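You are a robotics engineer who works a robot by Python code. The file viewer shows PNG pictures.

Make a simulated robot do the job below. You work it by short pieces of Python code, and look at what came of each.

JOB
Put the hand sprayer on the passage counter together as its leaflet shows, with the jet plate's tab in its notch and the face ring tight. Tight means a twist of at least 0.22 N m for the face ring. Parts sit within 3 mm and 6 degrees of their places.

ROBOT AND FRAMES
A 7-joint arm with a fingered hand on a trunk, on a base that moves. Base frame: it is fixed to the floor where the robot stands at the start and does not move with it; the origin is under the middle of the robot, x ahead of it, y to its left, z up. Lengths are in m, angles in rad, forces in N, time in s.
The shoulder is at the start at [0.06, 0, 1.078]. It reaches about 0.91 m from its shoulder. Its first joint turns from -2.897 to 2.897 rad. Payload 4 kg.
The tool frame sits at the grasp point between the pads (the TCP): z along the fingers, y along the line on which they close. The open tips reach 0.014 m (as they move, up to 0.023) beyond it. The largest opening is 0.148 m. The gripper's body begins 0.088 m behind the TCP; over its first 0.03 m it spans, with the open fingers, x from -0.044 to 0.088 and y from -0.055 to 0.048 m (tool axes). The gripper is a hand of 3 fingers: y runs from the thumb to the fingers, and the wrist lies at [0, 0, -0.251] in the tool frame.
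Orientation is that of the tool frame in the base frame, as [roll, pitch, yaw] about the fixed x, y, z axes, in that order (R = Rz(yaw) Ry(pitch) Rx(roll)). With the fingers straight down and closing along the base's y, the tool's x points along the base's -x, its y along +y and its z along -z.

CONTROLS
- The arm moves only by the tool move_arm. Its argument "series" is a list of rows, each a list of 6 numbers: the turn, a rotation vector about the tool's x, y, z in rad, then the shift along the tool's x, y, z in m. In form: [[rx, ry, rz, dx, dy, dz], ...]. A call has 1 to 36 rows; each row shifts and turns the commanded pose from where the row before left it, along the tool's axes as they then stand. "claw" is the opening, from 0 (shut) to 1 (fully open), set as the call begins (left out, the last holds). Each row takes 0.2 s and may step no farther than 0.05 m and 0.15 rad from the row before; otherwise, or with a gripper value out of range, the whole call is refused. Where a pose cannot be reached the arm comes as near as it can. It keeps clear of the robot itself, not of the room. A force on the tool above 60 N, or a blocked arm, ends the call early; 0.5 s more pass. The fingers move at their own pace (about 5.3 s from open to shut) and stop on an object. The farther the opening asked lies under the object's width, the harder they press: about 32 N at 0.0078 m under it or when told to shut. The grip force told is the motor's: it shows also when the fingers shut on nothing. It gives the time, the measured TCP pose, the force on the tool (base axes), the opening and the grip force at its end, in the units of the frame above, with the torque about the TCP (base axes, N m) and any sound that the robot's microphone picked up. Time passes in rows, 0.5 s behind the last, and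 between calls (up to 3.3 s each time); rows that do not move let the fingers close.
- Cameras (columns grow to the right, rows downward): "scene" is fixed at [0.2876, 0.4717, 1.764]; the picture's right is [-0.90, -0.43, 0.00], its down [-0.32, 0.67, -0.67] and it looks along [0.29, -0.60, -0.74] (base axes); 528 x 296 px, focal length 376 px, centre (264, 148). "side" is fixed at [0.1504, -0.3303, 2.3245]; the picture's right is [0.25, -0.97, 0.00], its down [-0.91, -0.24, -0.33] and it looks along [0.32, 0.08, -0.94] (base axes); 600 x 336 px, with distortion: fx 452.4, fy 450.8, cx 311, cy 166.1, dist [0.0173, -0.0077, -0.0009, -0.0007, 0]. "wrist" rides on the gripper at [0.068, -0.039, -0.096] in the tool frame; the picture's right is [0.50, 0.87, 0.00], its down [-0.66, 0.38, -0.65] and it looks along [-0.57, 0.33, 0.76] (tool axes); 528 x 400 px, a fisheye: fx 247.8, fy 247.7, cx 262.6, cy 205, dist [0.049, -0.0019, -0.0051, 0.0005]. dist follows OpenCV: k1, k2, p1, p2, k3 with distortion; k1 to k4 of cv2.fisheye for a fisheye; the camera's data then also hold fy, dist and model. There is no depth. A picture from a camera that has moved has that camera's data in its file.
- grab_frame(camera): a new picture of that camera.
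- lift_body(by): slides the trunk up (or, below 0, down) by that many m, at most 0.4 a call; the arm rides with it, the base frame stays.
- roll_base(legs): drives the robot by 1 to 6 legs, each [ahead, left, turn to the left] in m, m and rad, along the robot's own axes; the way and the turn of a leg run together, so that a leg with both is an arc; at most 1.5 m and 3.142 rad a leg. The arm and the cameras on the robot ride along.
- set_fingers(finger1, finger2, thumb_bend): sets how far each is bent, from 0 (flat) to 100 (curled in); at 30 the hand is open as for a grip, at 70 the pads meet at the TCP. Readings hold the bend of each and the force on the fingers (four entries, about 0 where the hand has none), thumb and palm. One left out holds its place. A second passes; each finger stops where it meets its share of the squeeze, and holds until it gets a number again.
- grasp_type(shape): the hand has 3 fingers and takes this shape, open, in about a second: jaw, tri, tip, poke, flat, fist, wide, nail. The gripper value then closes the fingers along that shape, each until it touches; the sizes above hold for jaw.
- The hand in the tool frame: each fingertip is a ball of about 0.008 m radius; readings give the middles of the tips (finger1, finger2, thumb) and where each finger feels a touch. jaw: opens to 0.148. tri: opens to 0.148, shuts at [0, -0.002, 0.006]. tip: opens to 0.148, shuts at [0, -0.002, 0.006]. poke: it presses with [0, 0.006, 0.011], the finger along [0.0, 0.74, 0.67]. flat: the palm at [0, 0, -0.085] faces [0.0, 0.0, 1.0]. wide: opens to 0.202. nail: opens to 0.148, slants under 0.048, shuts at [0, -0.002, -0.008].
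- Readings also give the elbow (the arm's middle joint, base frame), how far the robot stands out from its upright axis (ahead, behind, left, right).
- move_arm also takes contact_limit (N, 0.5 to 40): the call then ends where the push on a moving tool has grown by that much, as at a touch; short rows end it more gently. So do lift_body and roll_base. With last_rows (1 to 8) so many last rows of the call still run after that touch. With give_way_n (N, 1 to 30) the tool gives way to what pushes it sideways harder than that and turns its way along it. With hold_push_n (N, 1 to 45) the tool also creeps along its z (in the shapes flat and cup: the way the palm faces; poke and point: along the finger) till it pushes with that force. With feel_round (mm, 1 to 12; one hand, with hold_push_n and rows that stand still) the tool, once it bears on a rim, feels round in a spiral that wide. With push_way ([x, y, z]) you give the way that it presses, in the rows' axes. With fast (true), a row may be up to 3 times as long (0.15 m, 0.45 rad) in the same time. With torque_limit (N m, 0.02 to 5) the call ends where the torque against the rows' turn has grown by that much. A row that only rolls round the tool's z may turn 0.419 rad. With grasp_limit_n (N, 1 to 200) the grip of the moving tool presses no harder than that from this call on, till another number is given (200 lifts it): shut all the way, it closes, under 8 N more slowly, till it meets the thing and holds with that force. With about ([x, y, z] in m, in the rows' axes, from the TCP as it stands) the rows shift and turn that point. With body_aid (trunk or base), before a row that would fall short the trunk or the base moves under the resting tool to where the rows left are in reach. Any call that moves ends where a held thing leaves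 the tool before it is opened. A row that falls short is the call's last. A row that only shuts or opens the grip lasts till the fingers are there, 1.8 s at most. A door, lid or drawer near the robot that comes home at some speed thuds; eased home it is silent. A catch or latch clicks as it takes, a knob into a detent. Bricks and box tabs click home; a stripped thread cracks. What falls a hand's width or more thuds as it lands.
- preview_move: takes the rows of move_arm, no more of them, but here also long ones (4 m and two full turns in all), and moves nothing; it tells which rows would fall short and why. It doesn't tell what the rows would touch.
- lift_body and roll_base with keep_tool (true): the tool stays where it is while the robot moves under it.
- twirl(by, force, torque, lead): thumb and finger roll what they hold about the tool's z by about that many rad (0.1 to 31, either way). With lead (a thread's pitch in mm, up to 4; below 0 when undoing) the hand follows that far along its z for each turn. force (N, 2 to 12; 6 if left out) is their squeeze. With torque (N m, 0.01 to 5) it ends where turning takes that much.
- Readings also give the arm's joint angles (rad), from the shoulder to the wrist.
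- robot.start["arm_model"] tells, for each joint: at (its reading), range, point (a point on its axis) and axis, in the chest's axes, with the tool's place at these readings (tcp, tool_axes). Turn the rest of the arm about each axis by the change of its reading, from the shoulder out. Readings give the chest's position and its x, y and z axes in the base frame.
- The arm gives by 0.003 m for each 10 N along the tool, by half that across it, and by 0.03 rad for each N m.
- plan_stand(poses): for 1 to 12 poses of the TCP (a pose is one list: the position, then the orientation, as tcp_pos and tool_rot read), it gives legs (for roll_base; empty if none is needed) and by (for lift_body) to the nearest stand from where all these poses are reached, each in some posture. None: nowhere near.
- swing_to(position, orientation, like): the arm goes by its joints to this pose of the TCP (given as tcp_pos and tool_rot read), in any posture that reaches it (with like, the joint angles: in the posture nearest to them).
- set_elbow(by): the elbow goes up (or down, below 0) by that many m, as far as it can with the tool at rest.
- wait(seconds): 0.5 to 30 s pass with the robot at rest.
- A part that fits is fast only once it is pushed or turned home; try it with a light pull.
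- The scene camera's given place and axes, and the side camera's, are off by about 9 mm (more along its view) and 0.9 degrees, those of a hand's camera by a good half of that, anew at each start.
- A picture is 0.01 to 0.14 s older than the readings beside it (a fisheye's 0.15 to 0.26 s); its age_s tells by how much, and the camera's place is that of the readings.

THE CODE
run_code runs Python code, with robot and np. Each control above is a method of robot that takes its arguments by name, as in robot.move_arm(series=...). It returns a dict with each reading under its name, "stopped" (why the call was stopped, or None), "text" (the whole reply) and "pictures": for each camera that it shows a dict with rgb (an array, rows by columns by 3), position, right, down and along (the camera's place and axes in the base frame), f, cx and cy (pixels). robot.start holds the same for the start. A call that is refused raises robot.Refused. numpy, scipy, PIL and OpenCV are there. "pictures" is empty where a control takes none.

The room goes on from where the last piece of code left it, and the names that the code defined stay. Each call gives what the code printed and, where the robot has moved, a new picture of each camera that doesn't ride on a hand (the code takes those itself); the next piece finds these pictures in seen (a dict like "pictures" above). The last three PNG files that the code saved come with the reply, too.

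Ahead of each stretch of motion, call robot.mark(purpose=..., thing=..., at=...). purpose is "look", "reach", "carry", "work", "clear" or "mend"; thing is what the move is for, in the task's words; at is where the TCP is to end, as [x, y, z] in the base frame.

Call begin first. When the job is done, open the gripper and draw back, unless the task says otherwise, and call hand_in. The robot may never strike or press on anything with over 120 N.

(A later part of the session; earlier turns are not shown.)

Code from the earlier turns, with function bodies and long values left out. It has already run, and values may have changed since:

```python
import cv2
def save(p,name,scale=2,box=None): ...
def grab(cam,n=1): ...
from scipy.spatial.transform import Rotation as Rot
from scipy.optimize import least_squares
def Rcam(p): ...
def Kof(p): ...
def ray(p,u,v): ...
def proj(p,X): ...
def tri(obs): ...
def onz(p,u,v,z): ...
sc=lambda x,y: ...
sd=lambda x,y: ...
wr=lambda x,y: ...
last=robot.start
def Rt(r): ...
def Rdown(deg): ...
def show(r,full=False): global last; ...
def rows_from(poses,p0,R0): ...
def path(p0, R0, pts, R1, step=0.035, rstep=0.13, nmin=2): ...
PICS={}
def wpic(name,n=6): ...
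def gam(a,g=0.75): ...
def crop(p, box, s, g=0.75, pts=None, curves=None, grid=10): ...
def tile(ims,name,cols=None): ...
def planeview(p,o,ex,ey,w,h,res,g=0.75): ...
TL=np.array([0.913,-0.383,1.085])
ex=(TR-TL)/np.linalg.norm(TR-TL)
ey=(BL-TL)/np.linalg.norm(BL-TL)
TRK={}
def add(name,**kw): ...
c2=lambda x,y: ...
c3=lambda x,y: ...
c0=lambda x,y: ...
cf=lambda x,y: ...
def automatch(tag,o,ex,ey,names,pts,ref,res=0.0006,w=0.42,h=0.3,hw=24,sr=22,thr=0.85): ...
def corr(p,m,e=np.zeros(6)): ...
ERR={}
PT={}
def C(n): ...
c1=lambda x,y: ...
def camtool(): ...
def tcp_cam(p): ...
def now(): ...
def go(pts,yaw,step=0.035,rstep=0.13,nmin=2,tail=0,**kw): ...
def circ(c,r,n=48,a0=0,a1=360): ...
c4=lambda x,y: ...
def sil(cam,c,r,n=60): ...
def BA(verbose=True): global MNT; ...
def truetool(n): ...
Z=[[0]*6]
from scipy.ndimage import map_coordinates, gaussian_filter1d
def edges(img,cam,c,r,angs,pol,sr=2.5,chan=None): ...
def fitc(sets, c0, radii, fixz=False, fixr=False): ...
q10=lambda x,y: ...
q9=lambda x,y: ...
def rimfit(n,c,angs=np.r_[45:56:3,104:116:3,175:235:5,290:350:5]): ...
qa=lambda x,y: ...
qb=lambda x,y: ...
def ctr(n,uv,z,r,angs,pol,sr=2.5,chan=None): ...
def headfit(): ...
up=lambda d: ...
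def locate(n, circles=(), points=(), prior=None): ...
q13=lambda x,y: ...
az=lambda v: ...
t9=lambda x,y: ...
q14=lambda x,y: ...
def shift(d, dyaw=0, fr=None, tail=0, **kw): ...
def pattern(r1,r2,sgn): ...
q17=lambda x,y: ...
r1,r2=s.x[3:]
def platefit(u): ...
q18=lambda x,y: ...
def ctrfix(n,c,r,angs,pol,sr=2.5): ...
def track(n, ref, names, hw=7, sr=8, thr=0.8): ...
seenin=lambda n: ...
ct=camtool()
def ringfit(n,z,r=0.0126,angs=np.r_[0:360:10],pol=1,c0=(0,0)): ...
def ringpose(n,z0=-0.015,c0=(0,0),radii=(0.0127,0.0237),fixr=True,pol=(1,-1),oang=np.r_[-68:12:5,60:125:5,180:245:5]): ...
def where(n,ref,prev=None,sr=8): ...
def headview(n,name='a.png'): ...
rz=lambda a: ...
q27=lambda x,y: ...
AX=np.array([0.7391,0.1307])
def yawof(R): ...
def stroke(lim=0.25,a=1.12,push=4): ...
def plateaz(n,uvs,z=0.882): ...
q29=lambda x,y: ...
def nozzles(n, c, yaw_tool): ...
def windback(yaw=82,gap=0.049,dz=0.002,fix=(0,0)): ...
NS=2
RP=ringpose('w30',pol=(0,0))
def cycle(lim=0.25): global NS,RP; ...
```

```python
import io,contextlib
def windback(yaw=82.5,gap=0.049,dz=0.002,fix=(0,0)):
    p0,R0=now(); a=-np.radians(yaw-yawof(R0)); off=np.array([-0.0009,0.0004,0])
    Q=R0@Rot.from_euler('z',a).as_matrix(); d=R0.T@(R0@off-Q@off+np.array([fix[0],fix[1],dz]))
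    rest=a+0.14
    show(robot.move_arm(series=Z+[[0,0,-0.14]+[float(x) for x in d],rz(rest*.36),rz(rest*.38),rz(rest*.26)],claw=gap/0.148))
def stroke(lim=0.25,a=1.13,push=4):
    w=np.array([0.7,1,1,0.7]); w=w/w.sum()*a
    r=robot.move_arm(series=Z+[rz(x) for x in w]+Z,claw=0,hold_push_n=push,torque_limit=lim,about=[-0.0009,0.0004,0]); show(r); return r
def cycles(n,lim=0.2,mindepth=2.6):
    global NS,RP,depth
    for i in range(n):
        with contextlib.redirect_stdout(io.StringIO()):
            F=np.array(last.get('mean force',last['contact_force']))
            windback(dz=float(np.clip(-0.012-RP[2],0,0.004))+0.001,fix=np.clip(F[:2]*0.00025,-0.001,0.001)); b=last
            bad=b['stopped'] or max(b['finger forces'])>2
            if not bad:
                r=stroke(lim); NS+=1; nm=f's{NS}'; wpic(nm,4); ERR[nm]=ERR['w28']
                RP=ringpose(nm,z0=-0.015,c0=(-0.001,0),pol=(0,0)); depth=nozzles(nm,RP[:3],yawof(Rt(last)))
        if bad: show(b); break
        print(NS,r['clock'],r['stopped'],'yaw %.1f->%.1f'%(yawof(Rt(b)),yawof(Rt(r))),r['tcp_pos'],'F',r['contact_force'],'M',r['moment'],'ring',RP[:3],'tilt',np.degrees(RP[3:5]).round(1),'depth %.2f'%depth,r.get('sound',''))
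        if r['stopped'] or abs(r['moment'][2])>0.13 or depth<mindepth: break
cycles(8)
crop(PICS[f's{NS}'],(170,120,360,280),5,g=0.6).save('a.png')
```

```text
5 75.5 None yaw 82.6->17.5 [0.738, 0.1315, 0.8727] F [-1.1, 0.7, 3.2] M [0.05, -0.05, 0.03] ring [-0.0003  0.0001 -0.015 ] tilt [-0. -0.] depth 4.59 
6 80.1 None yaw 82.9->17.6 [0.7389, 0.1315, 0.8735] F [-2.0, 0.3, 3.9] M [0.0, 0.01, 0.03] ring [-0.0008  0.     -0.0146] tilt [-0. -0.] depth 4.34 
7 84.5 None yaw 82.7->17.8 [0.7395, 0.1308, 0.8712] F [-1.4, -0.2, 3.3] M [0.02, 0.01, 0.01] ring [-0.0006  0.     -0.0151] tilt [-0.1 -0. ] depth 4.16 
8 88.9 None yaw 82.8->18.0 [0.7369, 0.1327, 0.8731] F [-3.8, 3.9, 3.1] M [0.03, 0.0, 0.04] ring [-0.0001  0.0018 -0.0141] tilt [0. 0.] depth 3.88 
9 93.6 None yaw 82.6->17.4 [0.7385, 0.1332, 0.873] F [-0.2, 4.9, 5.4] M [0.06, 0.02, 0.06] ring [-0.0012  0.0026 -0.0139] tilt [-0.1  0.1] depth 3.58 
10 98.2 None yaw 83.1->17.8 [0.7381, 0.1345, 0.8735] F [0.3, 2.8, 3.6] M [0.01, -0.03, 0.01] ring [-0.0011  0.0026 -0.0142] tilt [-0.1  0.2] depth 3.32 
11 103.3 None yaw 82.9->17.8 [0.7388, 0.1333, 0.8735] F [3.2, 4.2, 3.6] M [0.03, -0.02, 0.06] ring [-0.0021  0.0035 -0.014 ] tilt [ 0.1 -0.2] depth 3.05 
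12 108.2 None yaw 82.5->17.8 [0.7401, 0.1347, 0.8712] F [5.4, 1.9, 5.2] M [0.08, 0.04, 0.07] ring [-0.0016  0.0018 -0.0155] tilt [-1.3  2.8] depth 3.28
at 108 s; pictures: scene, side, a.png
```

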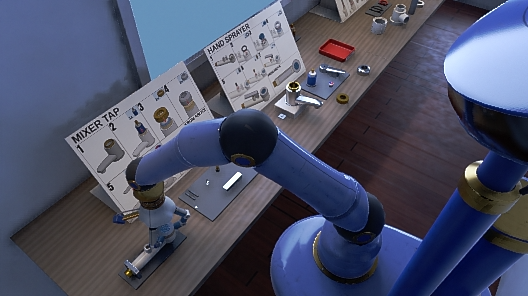

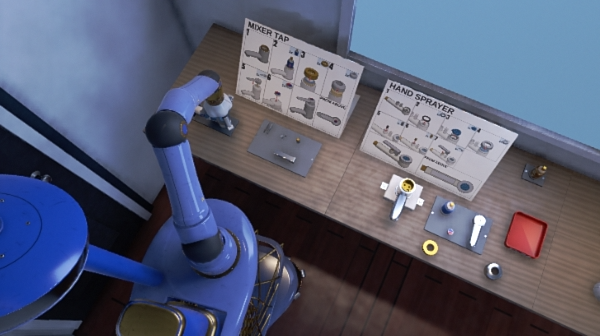

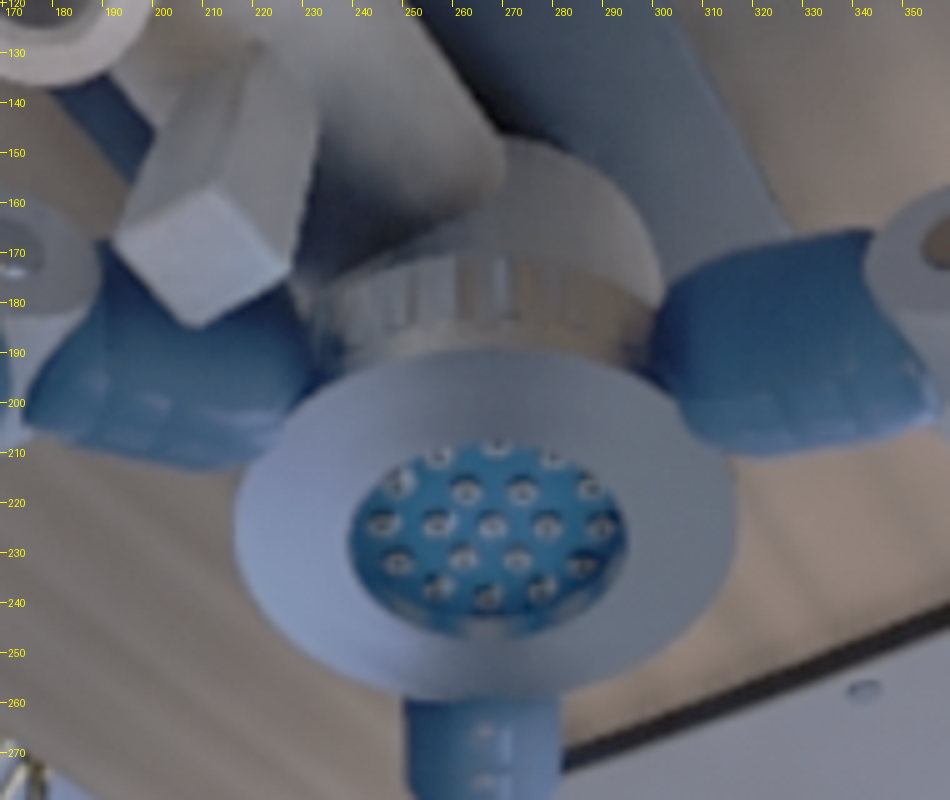

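```python
def ringpose2(n):
    with contextlib.redirect_stdout(io.StringIO()):
        g=np.asarray(PICS[n]['rgb']).astype(float); m=((g[...,2]-g[...,0])/(g[...,2]+g[...,0]+8)>0.33).astype(np.uint8)[190:250,228:300]
        k,lab,st,cen=cv2.connectedComponentsWithStats(cv2.morphologyEx(m,cv2.MORPH_CLOSE,np.ones((7,7),np.uint8)))
        i=1+st[1:,4].argmax(); u=228+st[i,0]+st[i,2]/2-.5; v=190+st[i,1]+20
        c=onz(ct,u,v,-0.0145); x=ringpose(n,c[2],c[:2],pol=(0,0)); x=ringpose(n,x[2],x[:2],pol=(0,0))
    return x
for n in ('s7','s11','s12'):
    RP=ringpose2(n); print(RP); nozzles(n,RP[:3],yawof(Rt(PICS[n]['r'])))
OFF=np.array([-0.0008,0.0002,0])
def windback(yaw=82.3,gap=0.049,dz=0.002,first=False):
    p0,R0=now(); a=-np.radians(yaw-yawof(R0))
    Q=R0@Rot.from_euler('z',a).as_matrix(); d=R0.T@(R0@np.array([RP[0],RP[1],0])-Q@OFF+np.array([0,0,dz]))
    a1=0 if first else -0.14; rest=a-a1
    show(robot.move_arm(series=Z+[[0,0,a1]+[float(x) for x in d],rz(rest*.35),rz(rest*.36),rz(rest*.29)],claw=gap/0.148))
def cycles(n,lim=0.2,mindepth=0):
    global NS,RP,depth
    for i in range(n):
        with contextlib.redirect_stdout(io.StringIO()):
            windback(dz=float(np.clip(-0.012-RP[2],0,0.004))+0.001,first=np.linalg.norm(RP[:2]-OFF[:2])>0.002); b=last
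            bad=b['stopped'] or max(b['finger forces'])>2
            if not bad:
                r=stroke(lim); NS+=1; nm=f's{NS}'; wpic(nm,4); ERR[nm]=ERR['w28']
                RP=ringpose2(nm); depth=nozzles(nm,RP[:3],yawof(Rt(last)))
        if bad: show(b); break
        print(NS,r['clock'],r['stopped'],'yaw %.1f->%.1f'%(yawof(Rt(b)),yawof(Rt(r))),r['tcp_pos'],'F',r['contact_force'],'M',r['moment'],'ring',RP[:3],'tilt',np.degrees(RP[3:5]).round(1),'depth %.2f'%depth,r.get('sound',''))
        if r['stopped'] or abs(r['moment'][2])>0.13 or depth<mindepth or np.abs(RP[3:5]).max()>0.02: break
print(last['text'])
```

```text
[-0.0006  0.     -0.0151 -0.0031  0.0003 -0.0003]
s7 nozzle tops under ring top 4.15 mm, sideways 0.59 mm, plate az 77.0
[-0.002   0.0035 -0.014   0.0014 -0.0044 -0.0003]
s11 nozzle tops under ring top 3.08 mm, sideways 0.59 mm, plate az 73.1
[-0.0034  0.0036 -0.0147 -0.0015  0.0042 -0.0003]
s12 nozzle tops under ring top 2.75 mm, sideways 0.53 mm, plate az 75.6
clock: 108.2
tcp_pos: [0.7401, 0.1347, 0.8712]
tool_rot: [-3.134, -0.003, 0.311]
contact_force: [5.4, 1.9, 5.2]
moment: [0.08, 0.04, 0.07]
finger_gap: 0.0406
finger_force: 13.7
shape: nail
bend: [64.0, 61.0, 54.0]
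finger forces: [14.1, 13.0, 0.0, 0.1, 13.0, 0.0]
fingertips: [[0.0237, 0.0123, -0.0097], [-0.0277, 0.0177, -0.0073], [-0.0001, -0.0255, -0.008]]
touch: [[0.0188, 0.0119, -0.008], [-0.0239, 0.0138, -0.0089], [-0.0018, -0.0196, -0.0054]]
joint angles: [-0.52, 0.641, -0.319, 1.759, 0.278, 0.784, 1.326]
elbow: [0.4858, 0.1056, 1.3294]
joints allow a turn about the tool's z of: [2.269, -5.411]
trunk travel left (down, up): [-0.512, 0.078]
robot x, y, heading: [0.224, 0.0003, 0.004]
stands out: [0.595, 0.325, 0.324, 0.264]
chest position: [0.2248, -0.0006, 1.0775]
chest axes: [[1.0, 0.0045, -0.0003], [-0.0045, 1.0, -0.0002], [0.0003, 0.0002, 1.0]]
at 108 s; pictures: none, as the robot has not moved
```

```python
cycles(6)
crop(PICS[f's{NS}'],(170,120,360,280),5,g=0.6).save('a.png')
print(last['text'][:600])
```

```text
13 114.0 None yaw 82.3->17.7 [0.7376, 0.1326, 0.8709] F [0.2, 3.5, 4.1] M [0.07, 0.03, 0.03] ring [ 0.0007  0.0022 -0.0142] tilt [-0.1  0.4] depth 2.47 
14 118.8 None yaw 81.9->17.4 [0.737, 0.1292, 0.8708] F [-6.3, 0.9, 4.2] M [0.06, 0.01, 0.07] ring [ 0.0016 -0.0008 -0.0146] tilt [0.1 0.3] depth 2.17 
15 123.2 None yaw 82.2->17.4 [0.7394, 0.1303, 0.8726] F [-5.4, -2.8, 4.1] M [0.09, -0.03, 0.03] ring [-0.0013 -0.0011 -0.0139] tilt [0.2 0.2] depth 2.03 
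16 127.4 None yaw 82.4->17.5 [0.7401, 0.1301, 0.8708] F [-1.9, -3.1, 3.6] M [0.06, 0.03, 0.02] ring [-0.0019 -0.0005 -0.0147] tilt [0.2 0.1] depth 1.75 
17 131.6 None yaw 82.2->17.5 [0.7387, 0.1302, 0.8705] F [0.0, -2.1, 3.6] M [0.03, -0.03, 0.03] ring [-0.0012  0.0003 -0.0142] tilt [0.1 0.2] depth 1.49 
18 136.3 stopped in row 6: the torque grew by the amount asked; the commanded pose is now the measured one yaw 82.7->19.5 [0.7389, 0.1312, 0.8696] F [-0.1, -1.6, 1.2] M [0.05, 0.01, 0.23] ring [-0.0007  0.0005 -0.0147] tilt [0.1 0.3] depth 1.26 
clock: 136.3
tcp_pos: [0.7389, 0.1312, 0.8696]
tool_rot: [-3.136, 0.002, 0.341]
contact_force: [-0.1, -1.6, 1.2]
moment: [0.05, 0.01, 0.23]
finger_gap: 0.0414
finger_force: 13.9
shape: nail
bend: [63.0, 64.0, 52.0]
finger forces: [13.5, 11.1, 0.1, 0.0, 11.6, 0.1]
fingertips: [[0.0258, 0.0131, -0.0089], [-0.0225, 0.0171, -0.0083], [-0.0009, -0.0288, -0.0086]]
touch: [[0.0213, 0.0093, -0.0091], [-0.0193, 0.013, -0.0092], [0.0012, -0.0232, -0.0076]]
joint angles: [-0.506, 0.639, -0.307, 1.766, 0.267, 0.78, 1.295]
elbow: [0.4912, 0.1017, 1.3275]
joints allow a turn about the tool's z of: [2.269, -
at 136 s; pictures: scene, side, a.png
```

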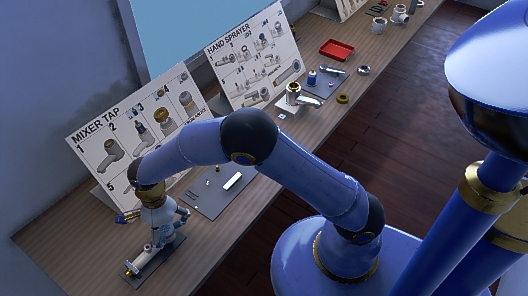

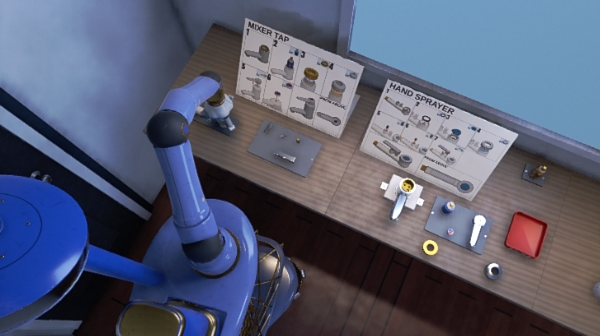

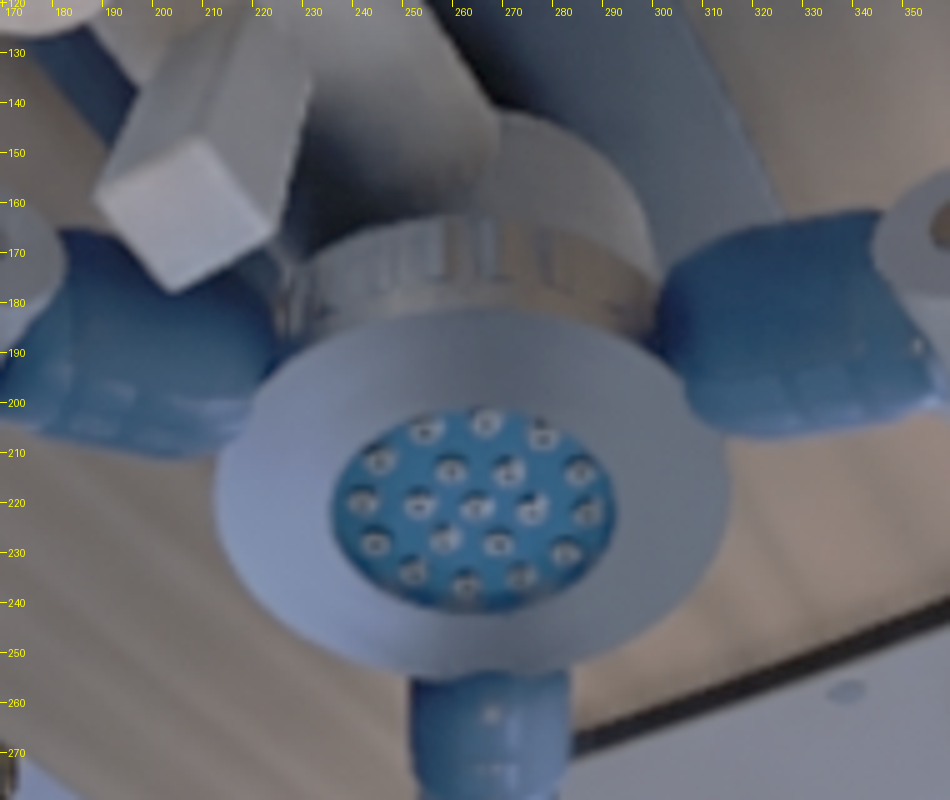

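```python
show(robot.move_arm(series=[rz(0.02)]*5+Z*2,torque_limit=0.11)); wpic('s19'); ERR['s19']=ERR['w28']
for n in ('s17','s18','s19'):
    RP=ringpose2(n); nozzles(n,RP[:3],yawof(Rt(PICS[n]['r'])))
tile([crop(PICS[k],(180,130,340,270),5,g=0.6) for k in ('s18','s19')],'a.png')
```

```text
t 137.3 stop stopped in row 4: the torque grew by the amount asked; the commanded pose is now the measured one | pos [0.7388, 0.1312, 0.8699] yaw 18.5 z [-0.005  0.005 -1.   ] | F [-0.1, -1.9, 1.1] M [0.02, 0.02, 0.44] | gap 0.0413 gf 14.1 [11.8, 11.8, 0.1, 0.1, 11.0, 0.1]
   tips [[0.0264, 0.0129, -0.0097], [-0.0232, 0.0145, -0.009], [-0.0009, -0.0288, -0.0086]] bend [63.0, 64.0, 52.0] q [-0.508, 0.639, -0.312, 1.766, 0.272, 0.782, 1.312] {'touch': [[0.0209, 0.0103, -0.0099], [-0.0192, 0.0128, -0.0088], [0.0017, -0.024, -0.0084]], "joints allow a turn about the tool's z of": [2.269, -5.411], 'stopped in row 4': 'the torque grew by the amount asked; the commanded pose is now the measured one'}
s17 nozzle tops under ring top 1.49 mm, sideways 0.57 mm, plate az 75.7
s18 nozzle tops under ring top 1.26 mm, sideways 0.29 mm, plate az 74.3
s19 nozzle tops under ring top 1.28 mm, sideways 0.20 mm, plate az 75.2
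at 137 s; pictures: scene, side, a.png
```

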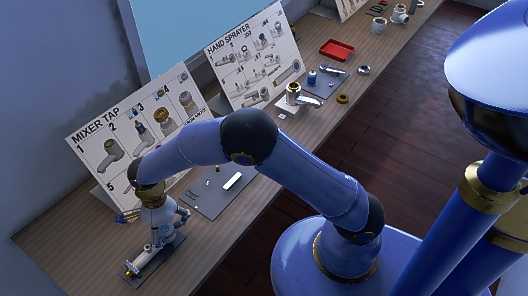

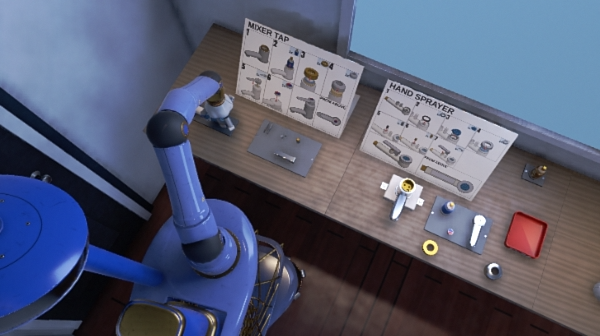

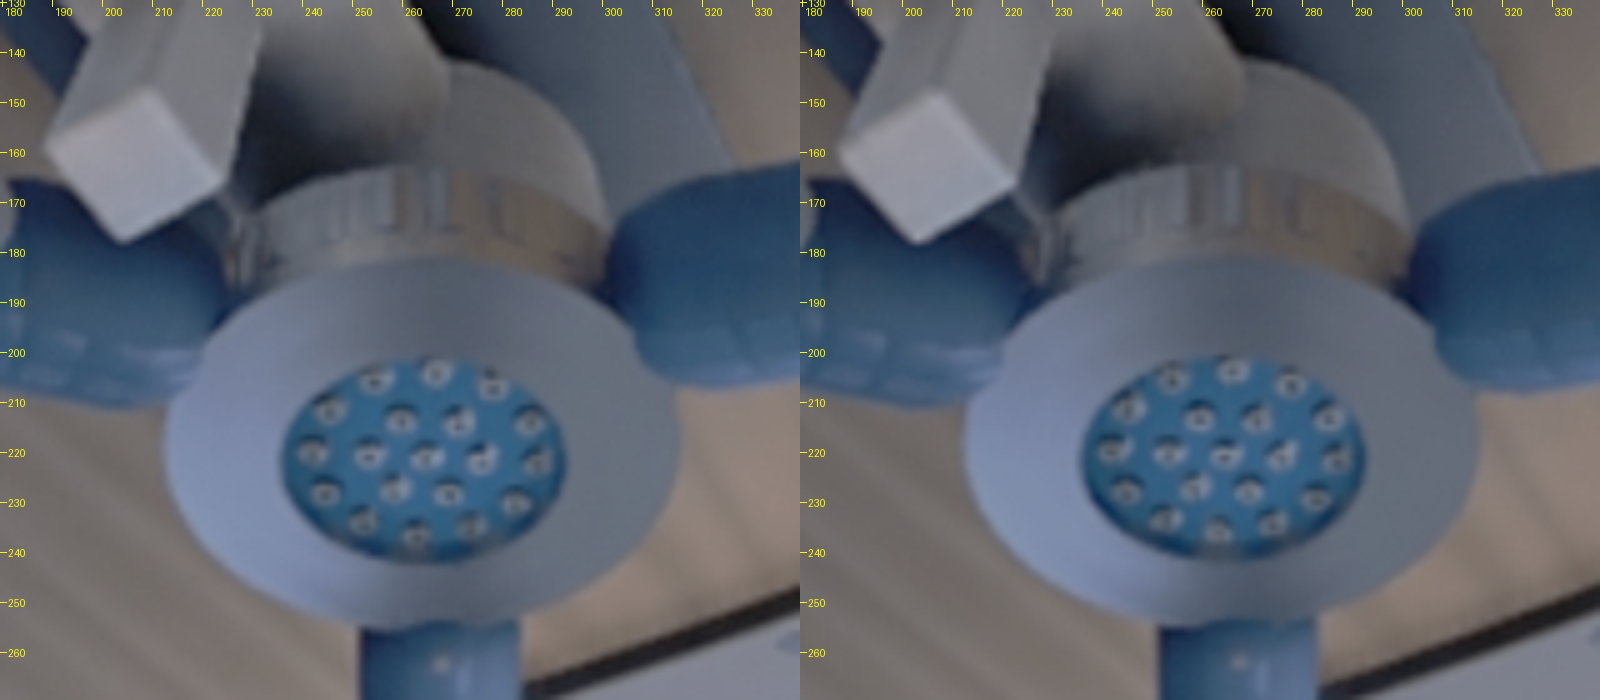

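```python
robot.mark(purpose='clear',thing='face ring',at=[0.739,0.131,0.912])
show(robot.move_arm(series=Z+[up(0.006),up(0.012),up(0.014),up(0.01)],claw=0.052/0.148)); wpic('w31'); ERR['w31']=ERR['w28']
def at(n,P,hw,s,g=0.6,hh=None,**kw):
    u,v=proj(C(n),P)[0].round().astype(int); hh=hh or hw; return crop(PICS[n],(u-hw,v-hh,u+hw,v+hh),s,g=g,**kw)
Pp=np.array([0.7411,-0.1385,0.84]); Ps=np.array([0.744,-0.081,0.834])
tile([at(n,Pp,28,7) for n in ('w3','w6','w14','w15')]+[at(n,Ps,28,7) for n in ('w4','w6','w14','w15')],'a.png',4)
tile([planeview(C(k),TL+ex*0.09+ey*0.105,ex,ey,0.24,0.1,0.0003) for k in ('w0','w1','w2','w3','w4','w25')],'b.png',2)
crop(PICS['w31'],(170,60,330,220),6,g=0.6).save('c.png')
```

```text
t 139.5 stop None | pos [0.7381, 0.1323, 0.9124] yaw 17.7 z [-0.003  0.007 -1.   ] | F [0.4, 0.0, 0.3] M [0.01, 0.01, 0.01] | gap 0.0515 gf 0.0 [0.0, 0.0, 0.1, 0.1, 0.0, 0.0]
   tips [[0.0289, 0.0171, -0.0056], [-0.0288, 0.0173, -0.006], [0.0005, -0.0335, -0.006]] bend [59.0, 59.0, 48.0] q [-0.529, 0.565, -0.34, 1.74, 0.243, 0.878, 1.347] {"joints allow a turn about the tool's z of": [2.269, -5.411]}
at 139 s; pictures: scene, side, a.png, b.png, c.png
```

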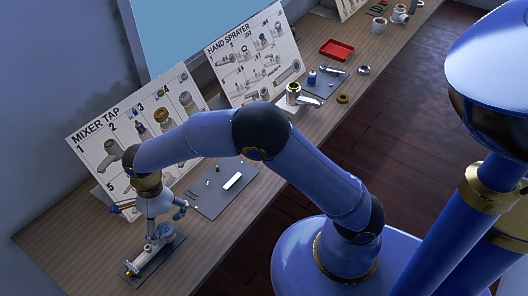

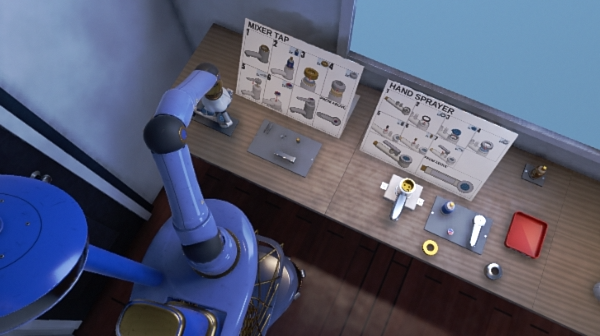

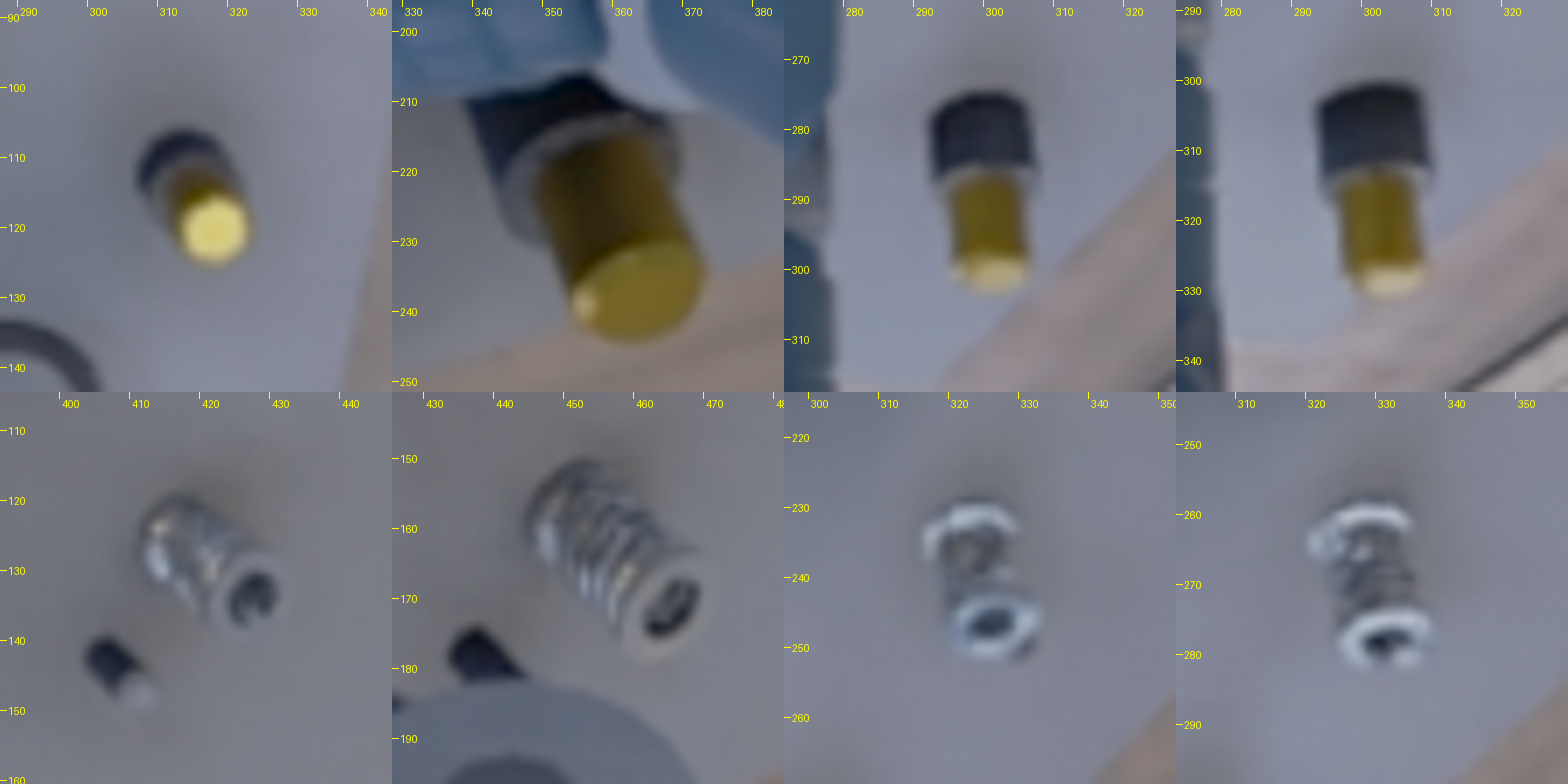

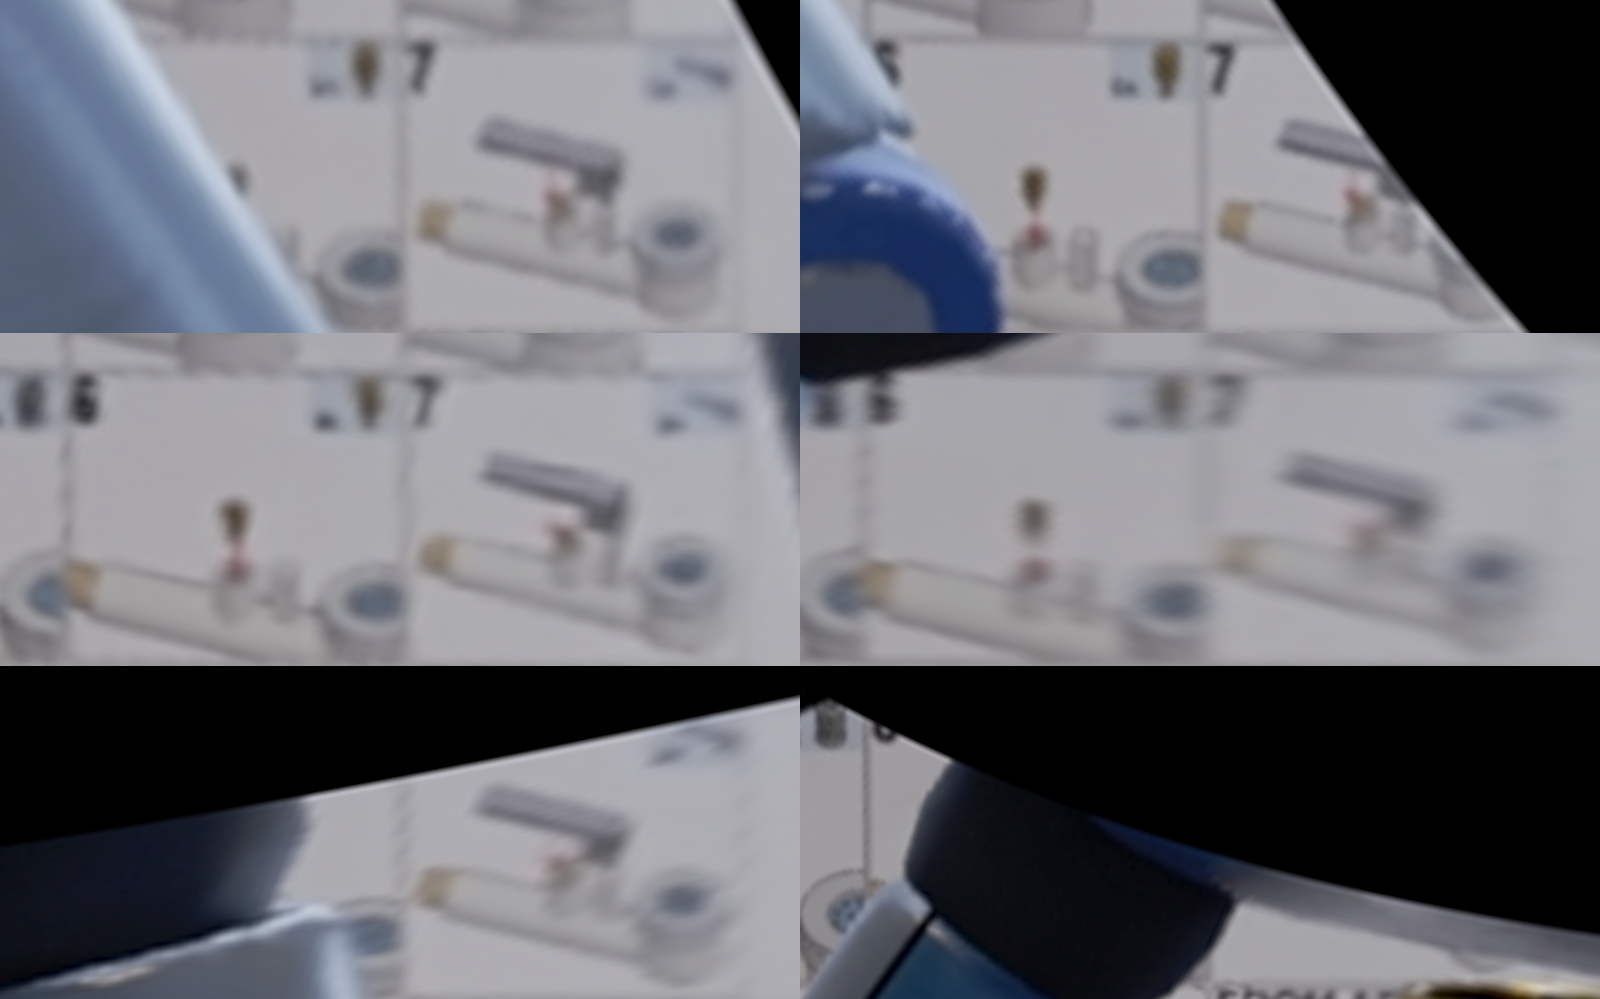

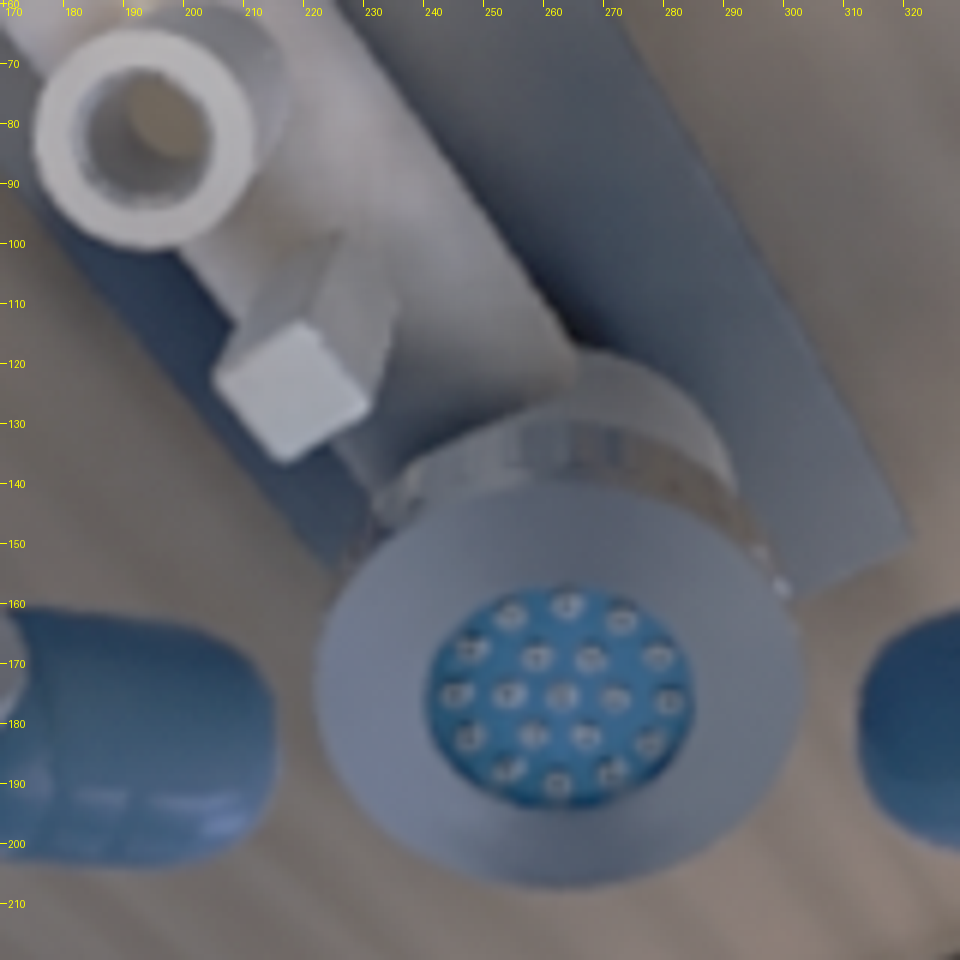

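```python
q31=lambda x,y:(170+x/6-.5,60+y/6-.5)
locate('w31',[(PT['boss'],0.0092,np.r_[0:360:12],-1)],[(PT['postA'],q31(283,466)),(PT['postB'],q31(373,406)),(PT['postC'],q31(211,378)),(PT['postD'],q31(303,316))]+track('w31','w28',[k for k in seenin('w28') if 'post' not in k]))
plateaz('w31',[q31(*a) for a in [(562,696),(509,694),(615,698),(456,693),(669,701),(538,656),(591,657),(534,734),(587,736),(567,605),(559,784),(511,615),(622,619),(471,648),(659,655),(469,737),(651,743),(507,771),(611,773)]],0.8828)
qt=lambda n,P,x,y,hw=28,s=7:tuple(proj(C(n),P)[0].round()-hw+np.array([x%392,y%392])/s-.5)
print('peg top',tri([(C('w4'),*qt('w4',Ps,137,692)),(C('w3'),*c3(800,382))]),'peg foot',onz(C('w4'),*qt('w4',Ps,104,657),0.8275))
print('spring foot',onz(C('w4'),*qt('w4',Ps,176,537),0.8275),'top',PT['spring'])
ctr('w3',TRK['spring']['w3'],0.8403,0.004,np.r_[0:360:15],-1); ctr('w14',TRK['spring']['w14'],0.8403,0.004,np.r_[0:360:15],-1)
ctr('w3',TRK['plunger']['w3'],0.8502,0.004,np.r_[0:360:15],-1)
B=PT['boss']
ims=[]
for n in ('w11','w18','w27','w28'):
    ims.append(at(n,B,28,10,curves=[proj(C(n),circ(B,0.006,24)),proj(C(n),circ(B-[0,0,0.001],0.005,24)),proj(C(n),circ(B-[0,0,0.015],0.005,24))]))
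tile(ims,'a.png',2)
```

```text
tracked 4 of 6
w31 err [-0.0005  0.0009 -0.0042  0.      0.0018  0.0004] rms 1.78 [30]
w31 plate centre [0.7394 0.1308] az 75.5 scale 0.997 rms 0.08
peg top (array([ 0.751 , -0.0895,  0.8342]), [0.0001, 0.0001]) peg foot [ 0.7509 -0.0893  0.8275]
spring foot [ 0.7427 -0.0791  0.8275] top [ 0.7425 -0.0787  0.8403]
ctr w3 [ 0.7426 -0.0789  0.8403] [0.0047] 0.00015 24
ctr w14 [ 0.7428 -0.0799  0.8403] [0.0047] 0.00026 24
ctr w3 [ 0.7416 -0.1386  0.8502] [0.0039] 0.00007 24
at 139 s; pictures: a.png
```

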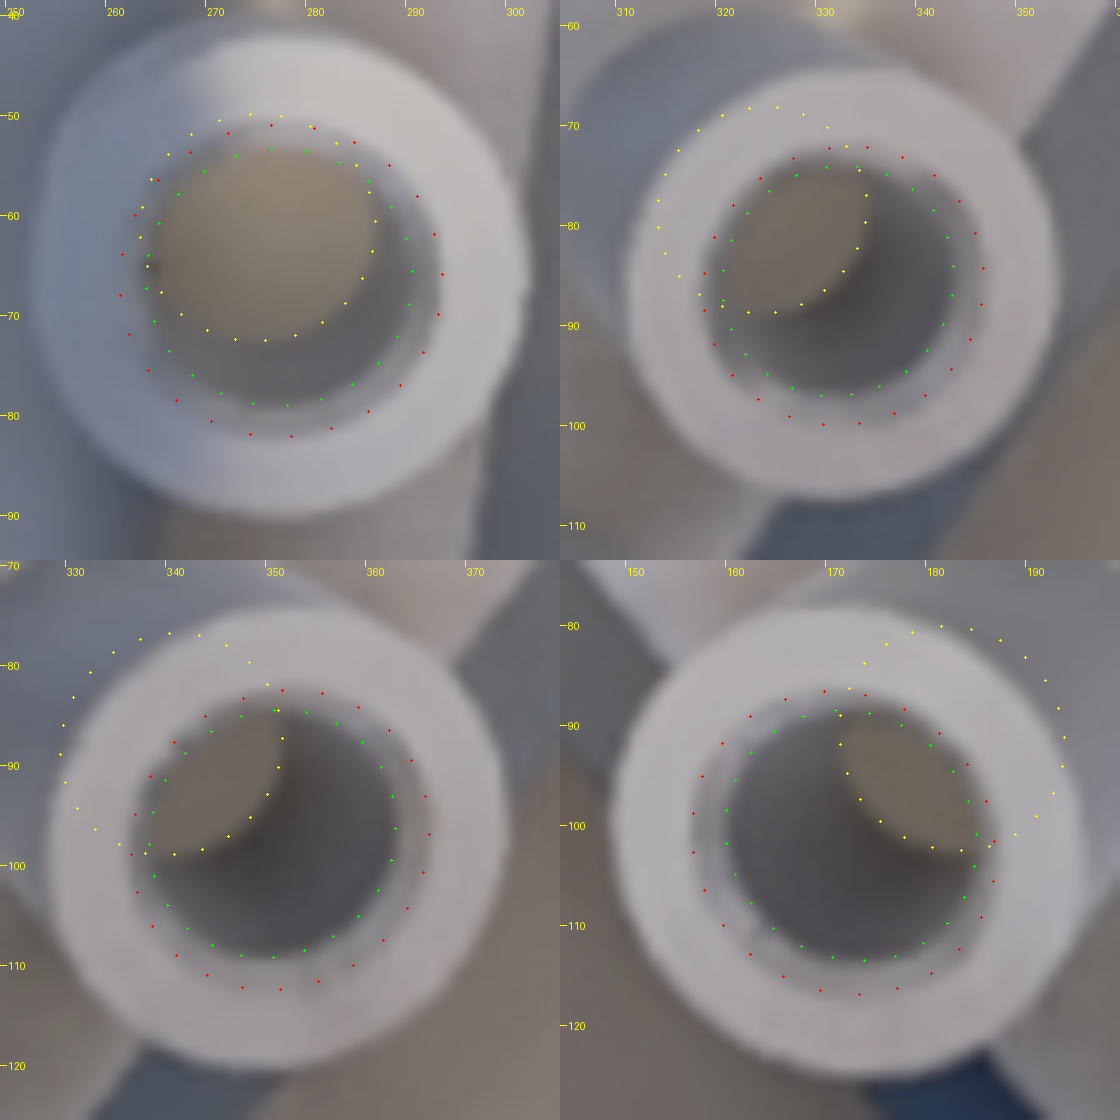

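```python
robot.mark(purpose='reach',thing='valve spring',at=[0.7426,-0.0789,0.832])
go([[0.74,0.07,0.925],[0.7426,-0.0789,0.92],[0.7426,-0.0789,0.853]],42,claw=0.020/0.148,tail=1)
wpic('w32'); ERR['w32']=np.zeros(6); c=C('w32')
crop(PICS['w32'],(0,0,528,400),3,grid=50,curves=[proj(c,circ(PT['spring'],0.0045,12)),proj(c,[PT[k] for k in PT if '_' not in k])]).save('a.png')
crop(PICS['w32'],(215,150,310,250),10,g=0.6).save('b.png')
```

```text
t 141.7 stop None | pos [0.7424, -0.0783, 0.8517] yaw 41.9 z [-0.001  0.001 -1.   ] | F [-0.4, 0.2, -0.1] M [0.03, 0.02, -0.01] | gap 0.0201 gf 0.0 [0.0, 0.0, 0.1, 0.0, 0.1, 0.1]
   tips [[0.015, 0.0089, -0.0086], [-0.015, 0.0092, -0.0082], [-0.0002, -0.0179, -0.007]] bend [70.0, 70.0, 58.0] q [-0.016, 0.646, -0.248, 1.81, 0.229, 0.716, 0.487] {"joints allow a turn about the tool's z of": [3.142, -4.538]}
at 142 s; pictures: scene, side, a.png, b.png
```

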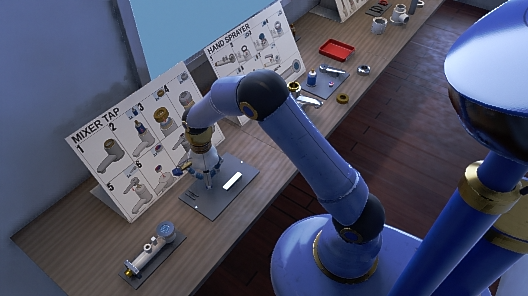

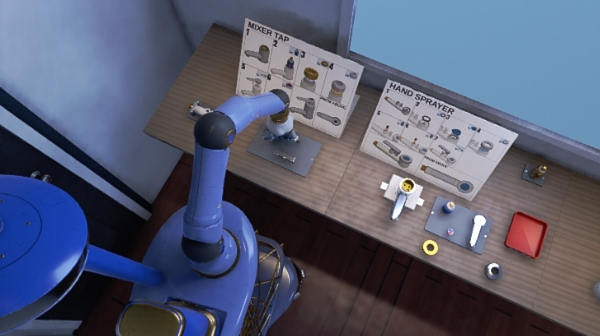

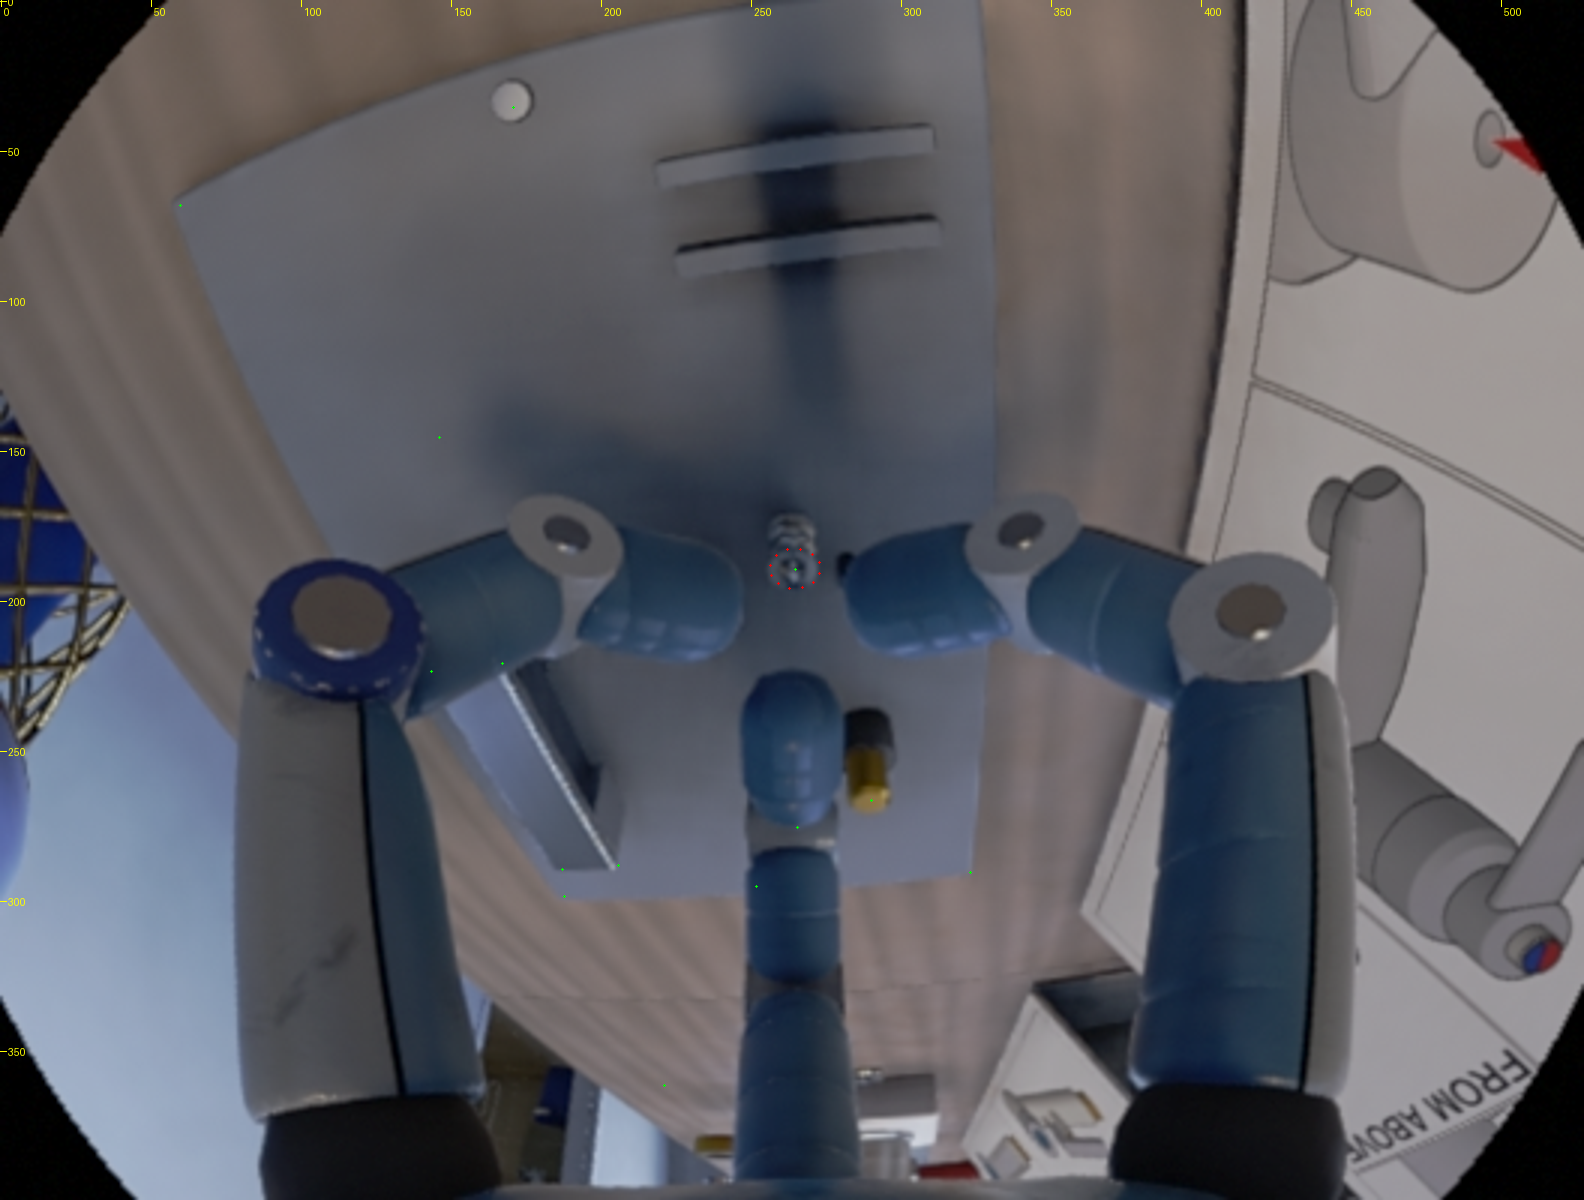

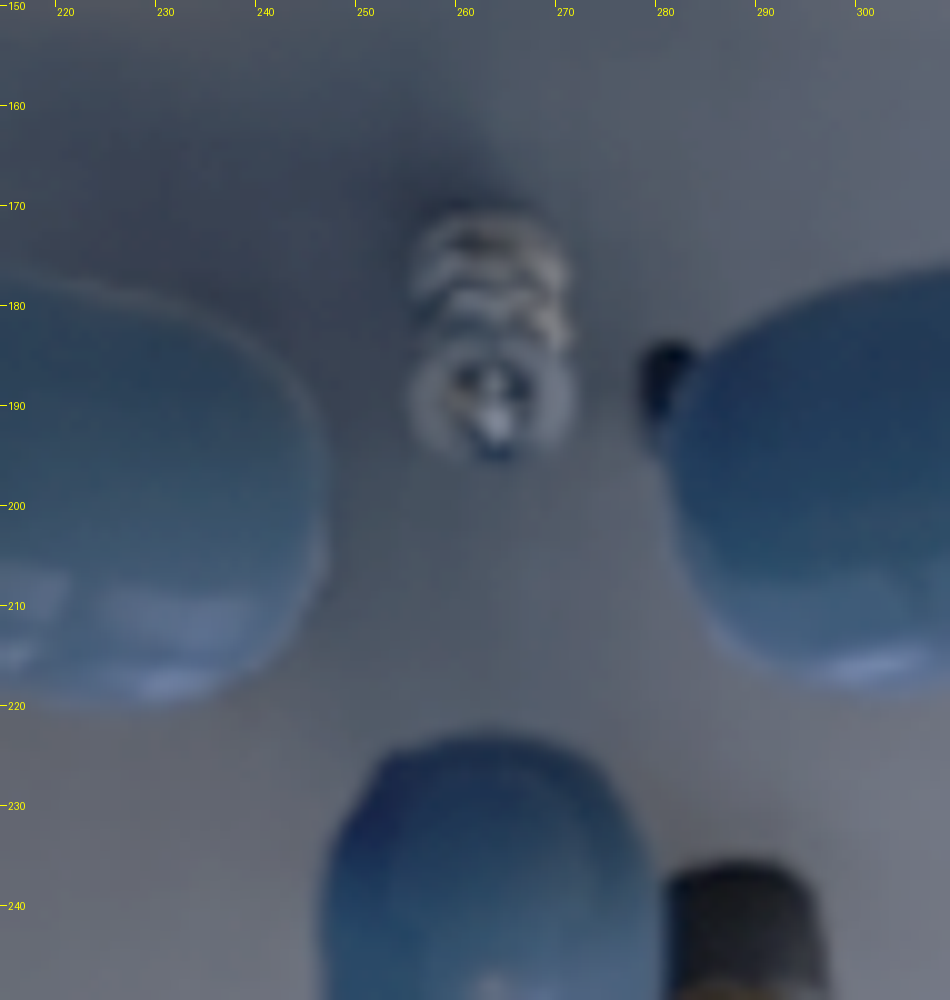

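```python
q32=lambda x,y:(215+x/10-.5,150+y/10-.5)
for k,u in dict(spring=q32(492,403),plunger=c4(870,799),screwL=c4(512,102),trayC=c4(175,203),trayA=c4(971,874),levB=c4(617,868),levA=c4(560,869)).items(): add(k,w32=u)
locate('w32',[],[(PT[k],np.array(TRK[k]['w32'])) for k in PT if 'w32' in TRK.get(k,{})])
p,R=truetool('w32'); sp=onz(C('w32'),*TRK['spring']['w32'],0.8403); print(p,sp,R.T@(sp-p))
shift(np.array([sp[0],sp[1],0.8316])-R@np.array([-0.0004,0,0])-p,step=0.008,tail=1)
wpic('w33'); ERR['w33']=ERR['w32']
locate('w33',[],track('w33','w32',[k for k in seenin('w32') if k!='spring']))
p,R=truetool('w33'); print(p,R.T@(sp-p))
crop(PICS['w33'],(215,160,310,260),10,g=0.55,curves=[proj(C('w33'),circ(sp,0.0045,16)),proj(C('w33'),circ(sp-[0,0,0.013],0.0045,16))]).save('b.png')
```

```text
w32 err [-0.0002 -0.0006 -0.0006 -0.     -0.0007  0.0013] rms 0.97 []
[ 0.7425 -0.0773  0.8524] [ 0.7421 -0.0792  0.8403] [-0.0015  0.0011  0.0121]
t 143.0 stop None | pos [0.7405, -0.0799, 0.8322] yaw 41.9 z [-0.001  0.001 -1.   ] | F [0.1, 0.7, 0.1] M [-0.03, 0.0, -0.01] | gap 0.0201 gf 0.1 [0.0, 0.0, 0.1, 0.0, 0.0, 0.1]
   tips [[0.015, 0.0089, -0.0086], [-0.015, 0.0092, -0.0082], [-0.0002, -0.0179, -0.007]] bend [70.0, 70.0, 58.0] q [0.0, 0.688, -0.234, 1.813, 0.241, 0.67, 0.471] {"joints allow a turn about the tool's z of": [3.142, -4.538]}
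tracked 6 of 6
w33 err [ 0.0004  0.0009 -0.0005  0.001  -0.0002  0.0025] rms 0.58 []
[ 0.7419 -0.0797  0.8314] [ 0.0005 -0.0003 -0.0089]
at 143 s; pictures: scene, side, b.png
```

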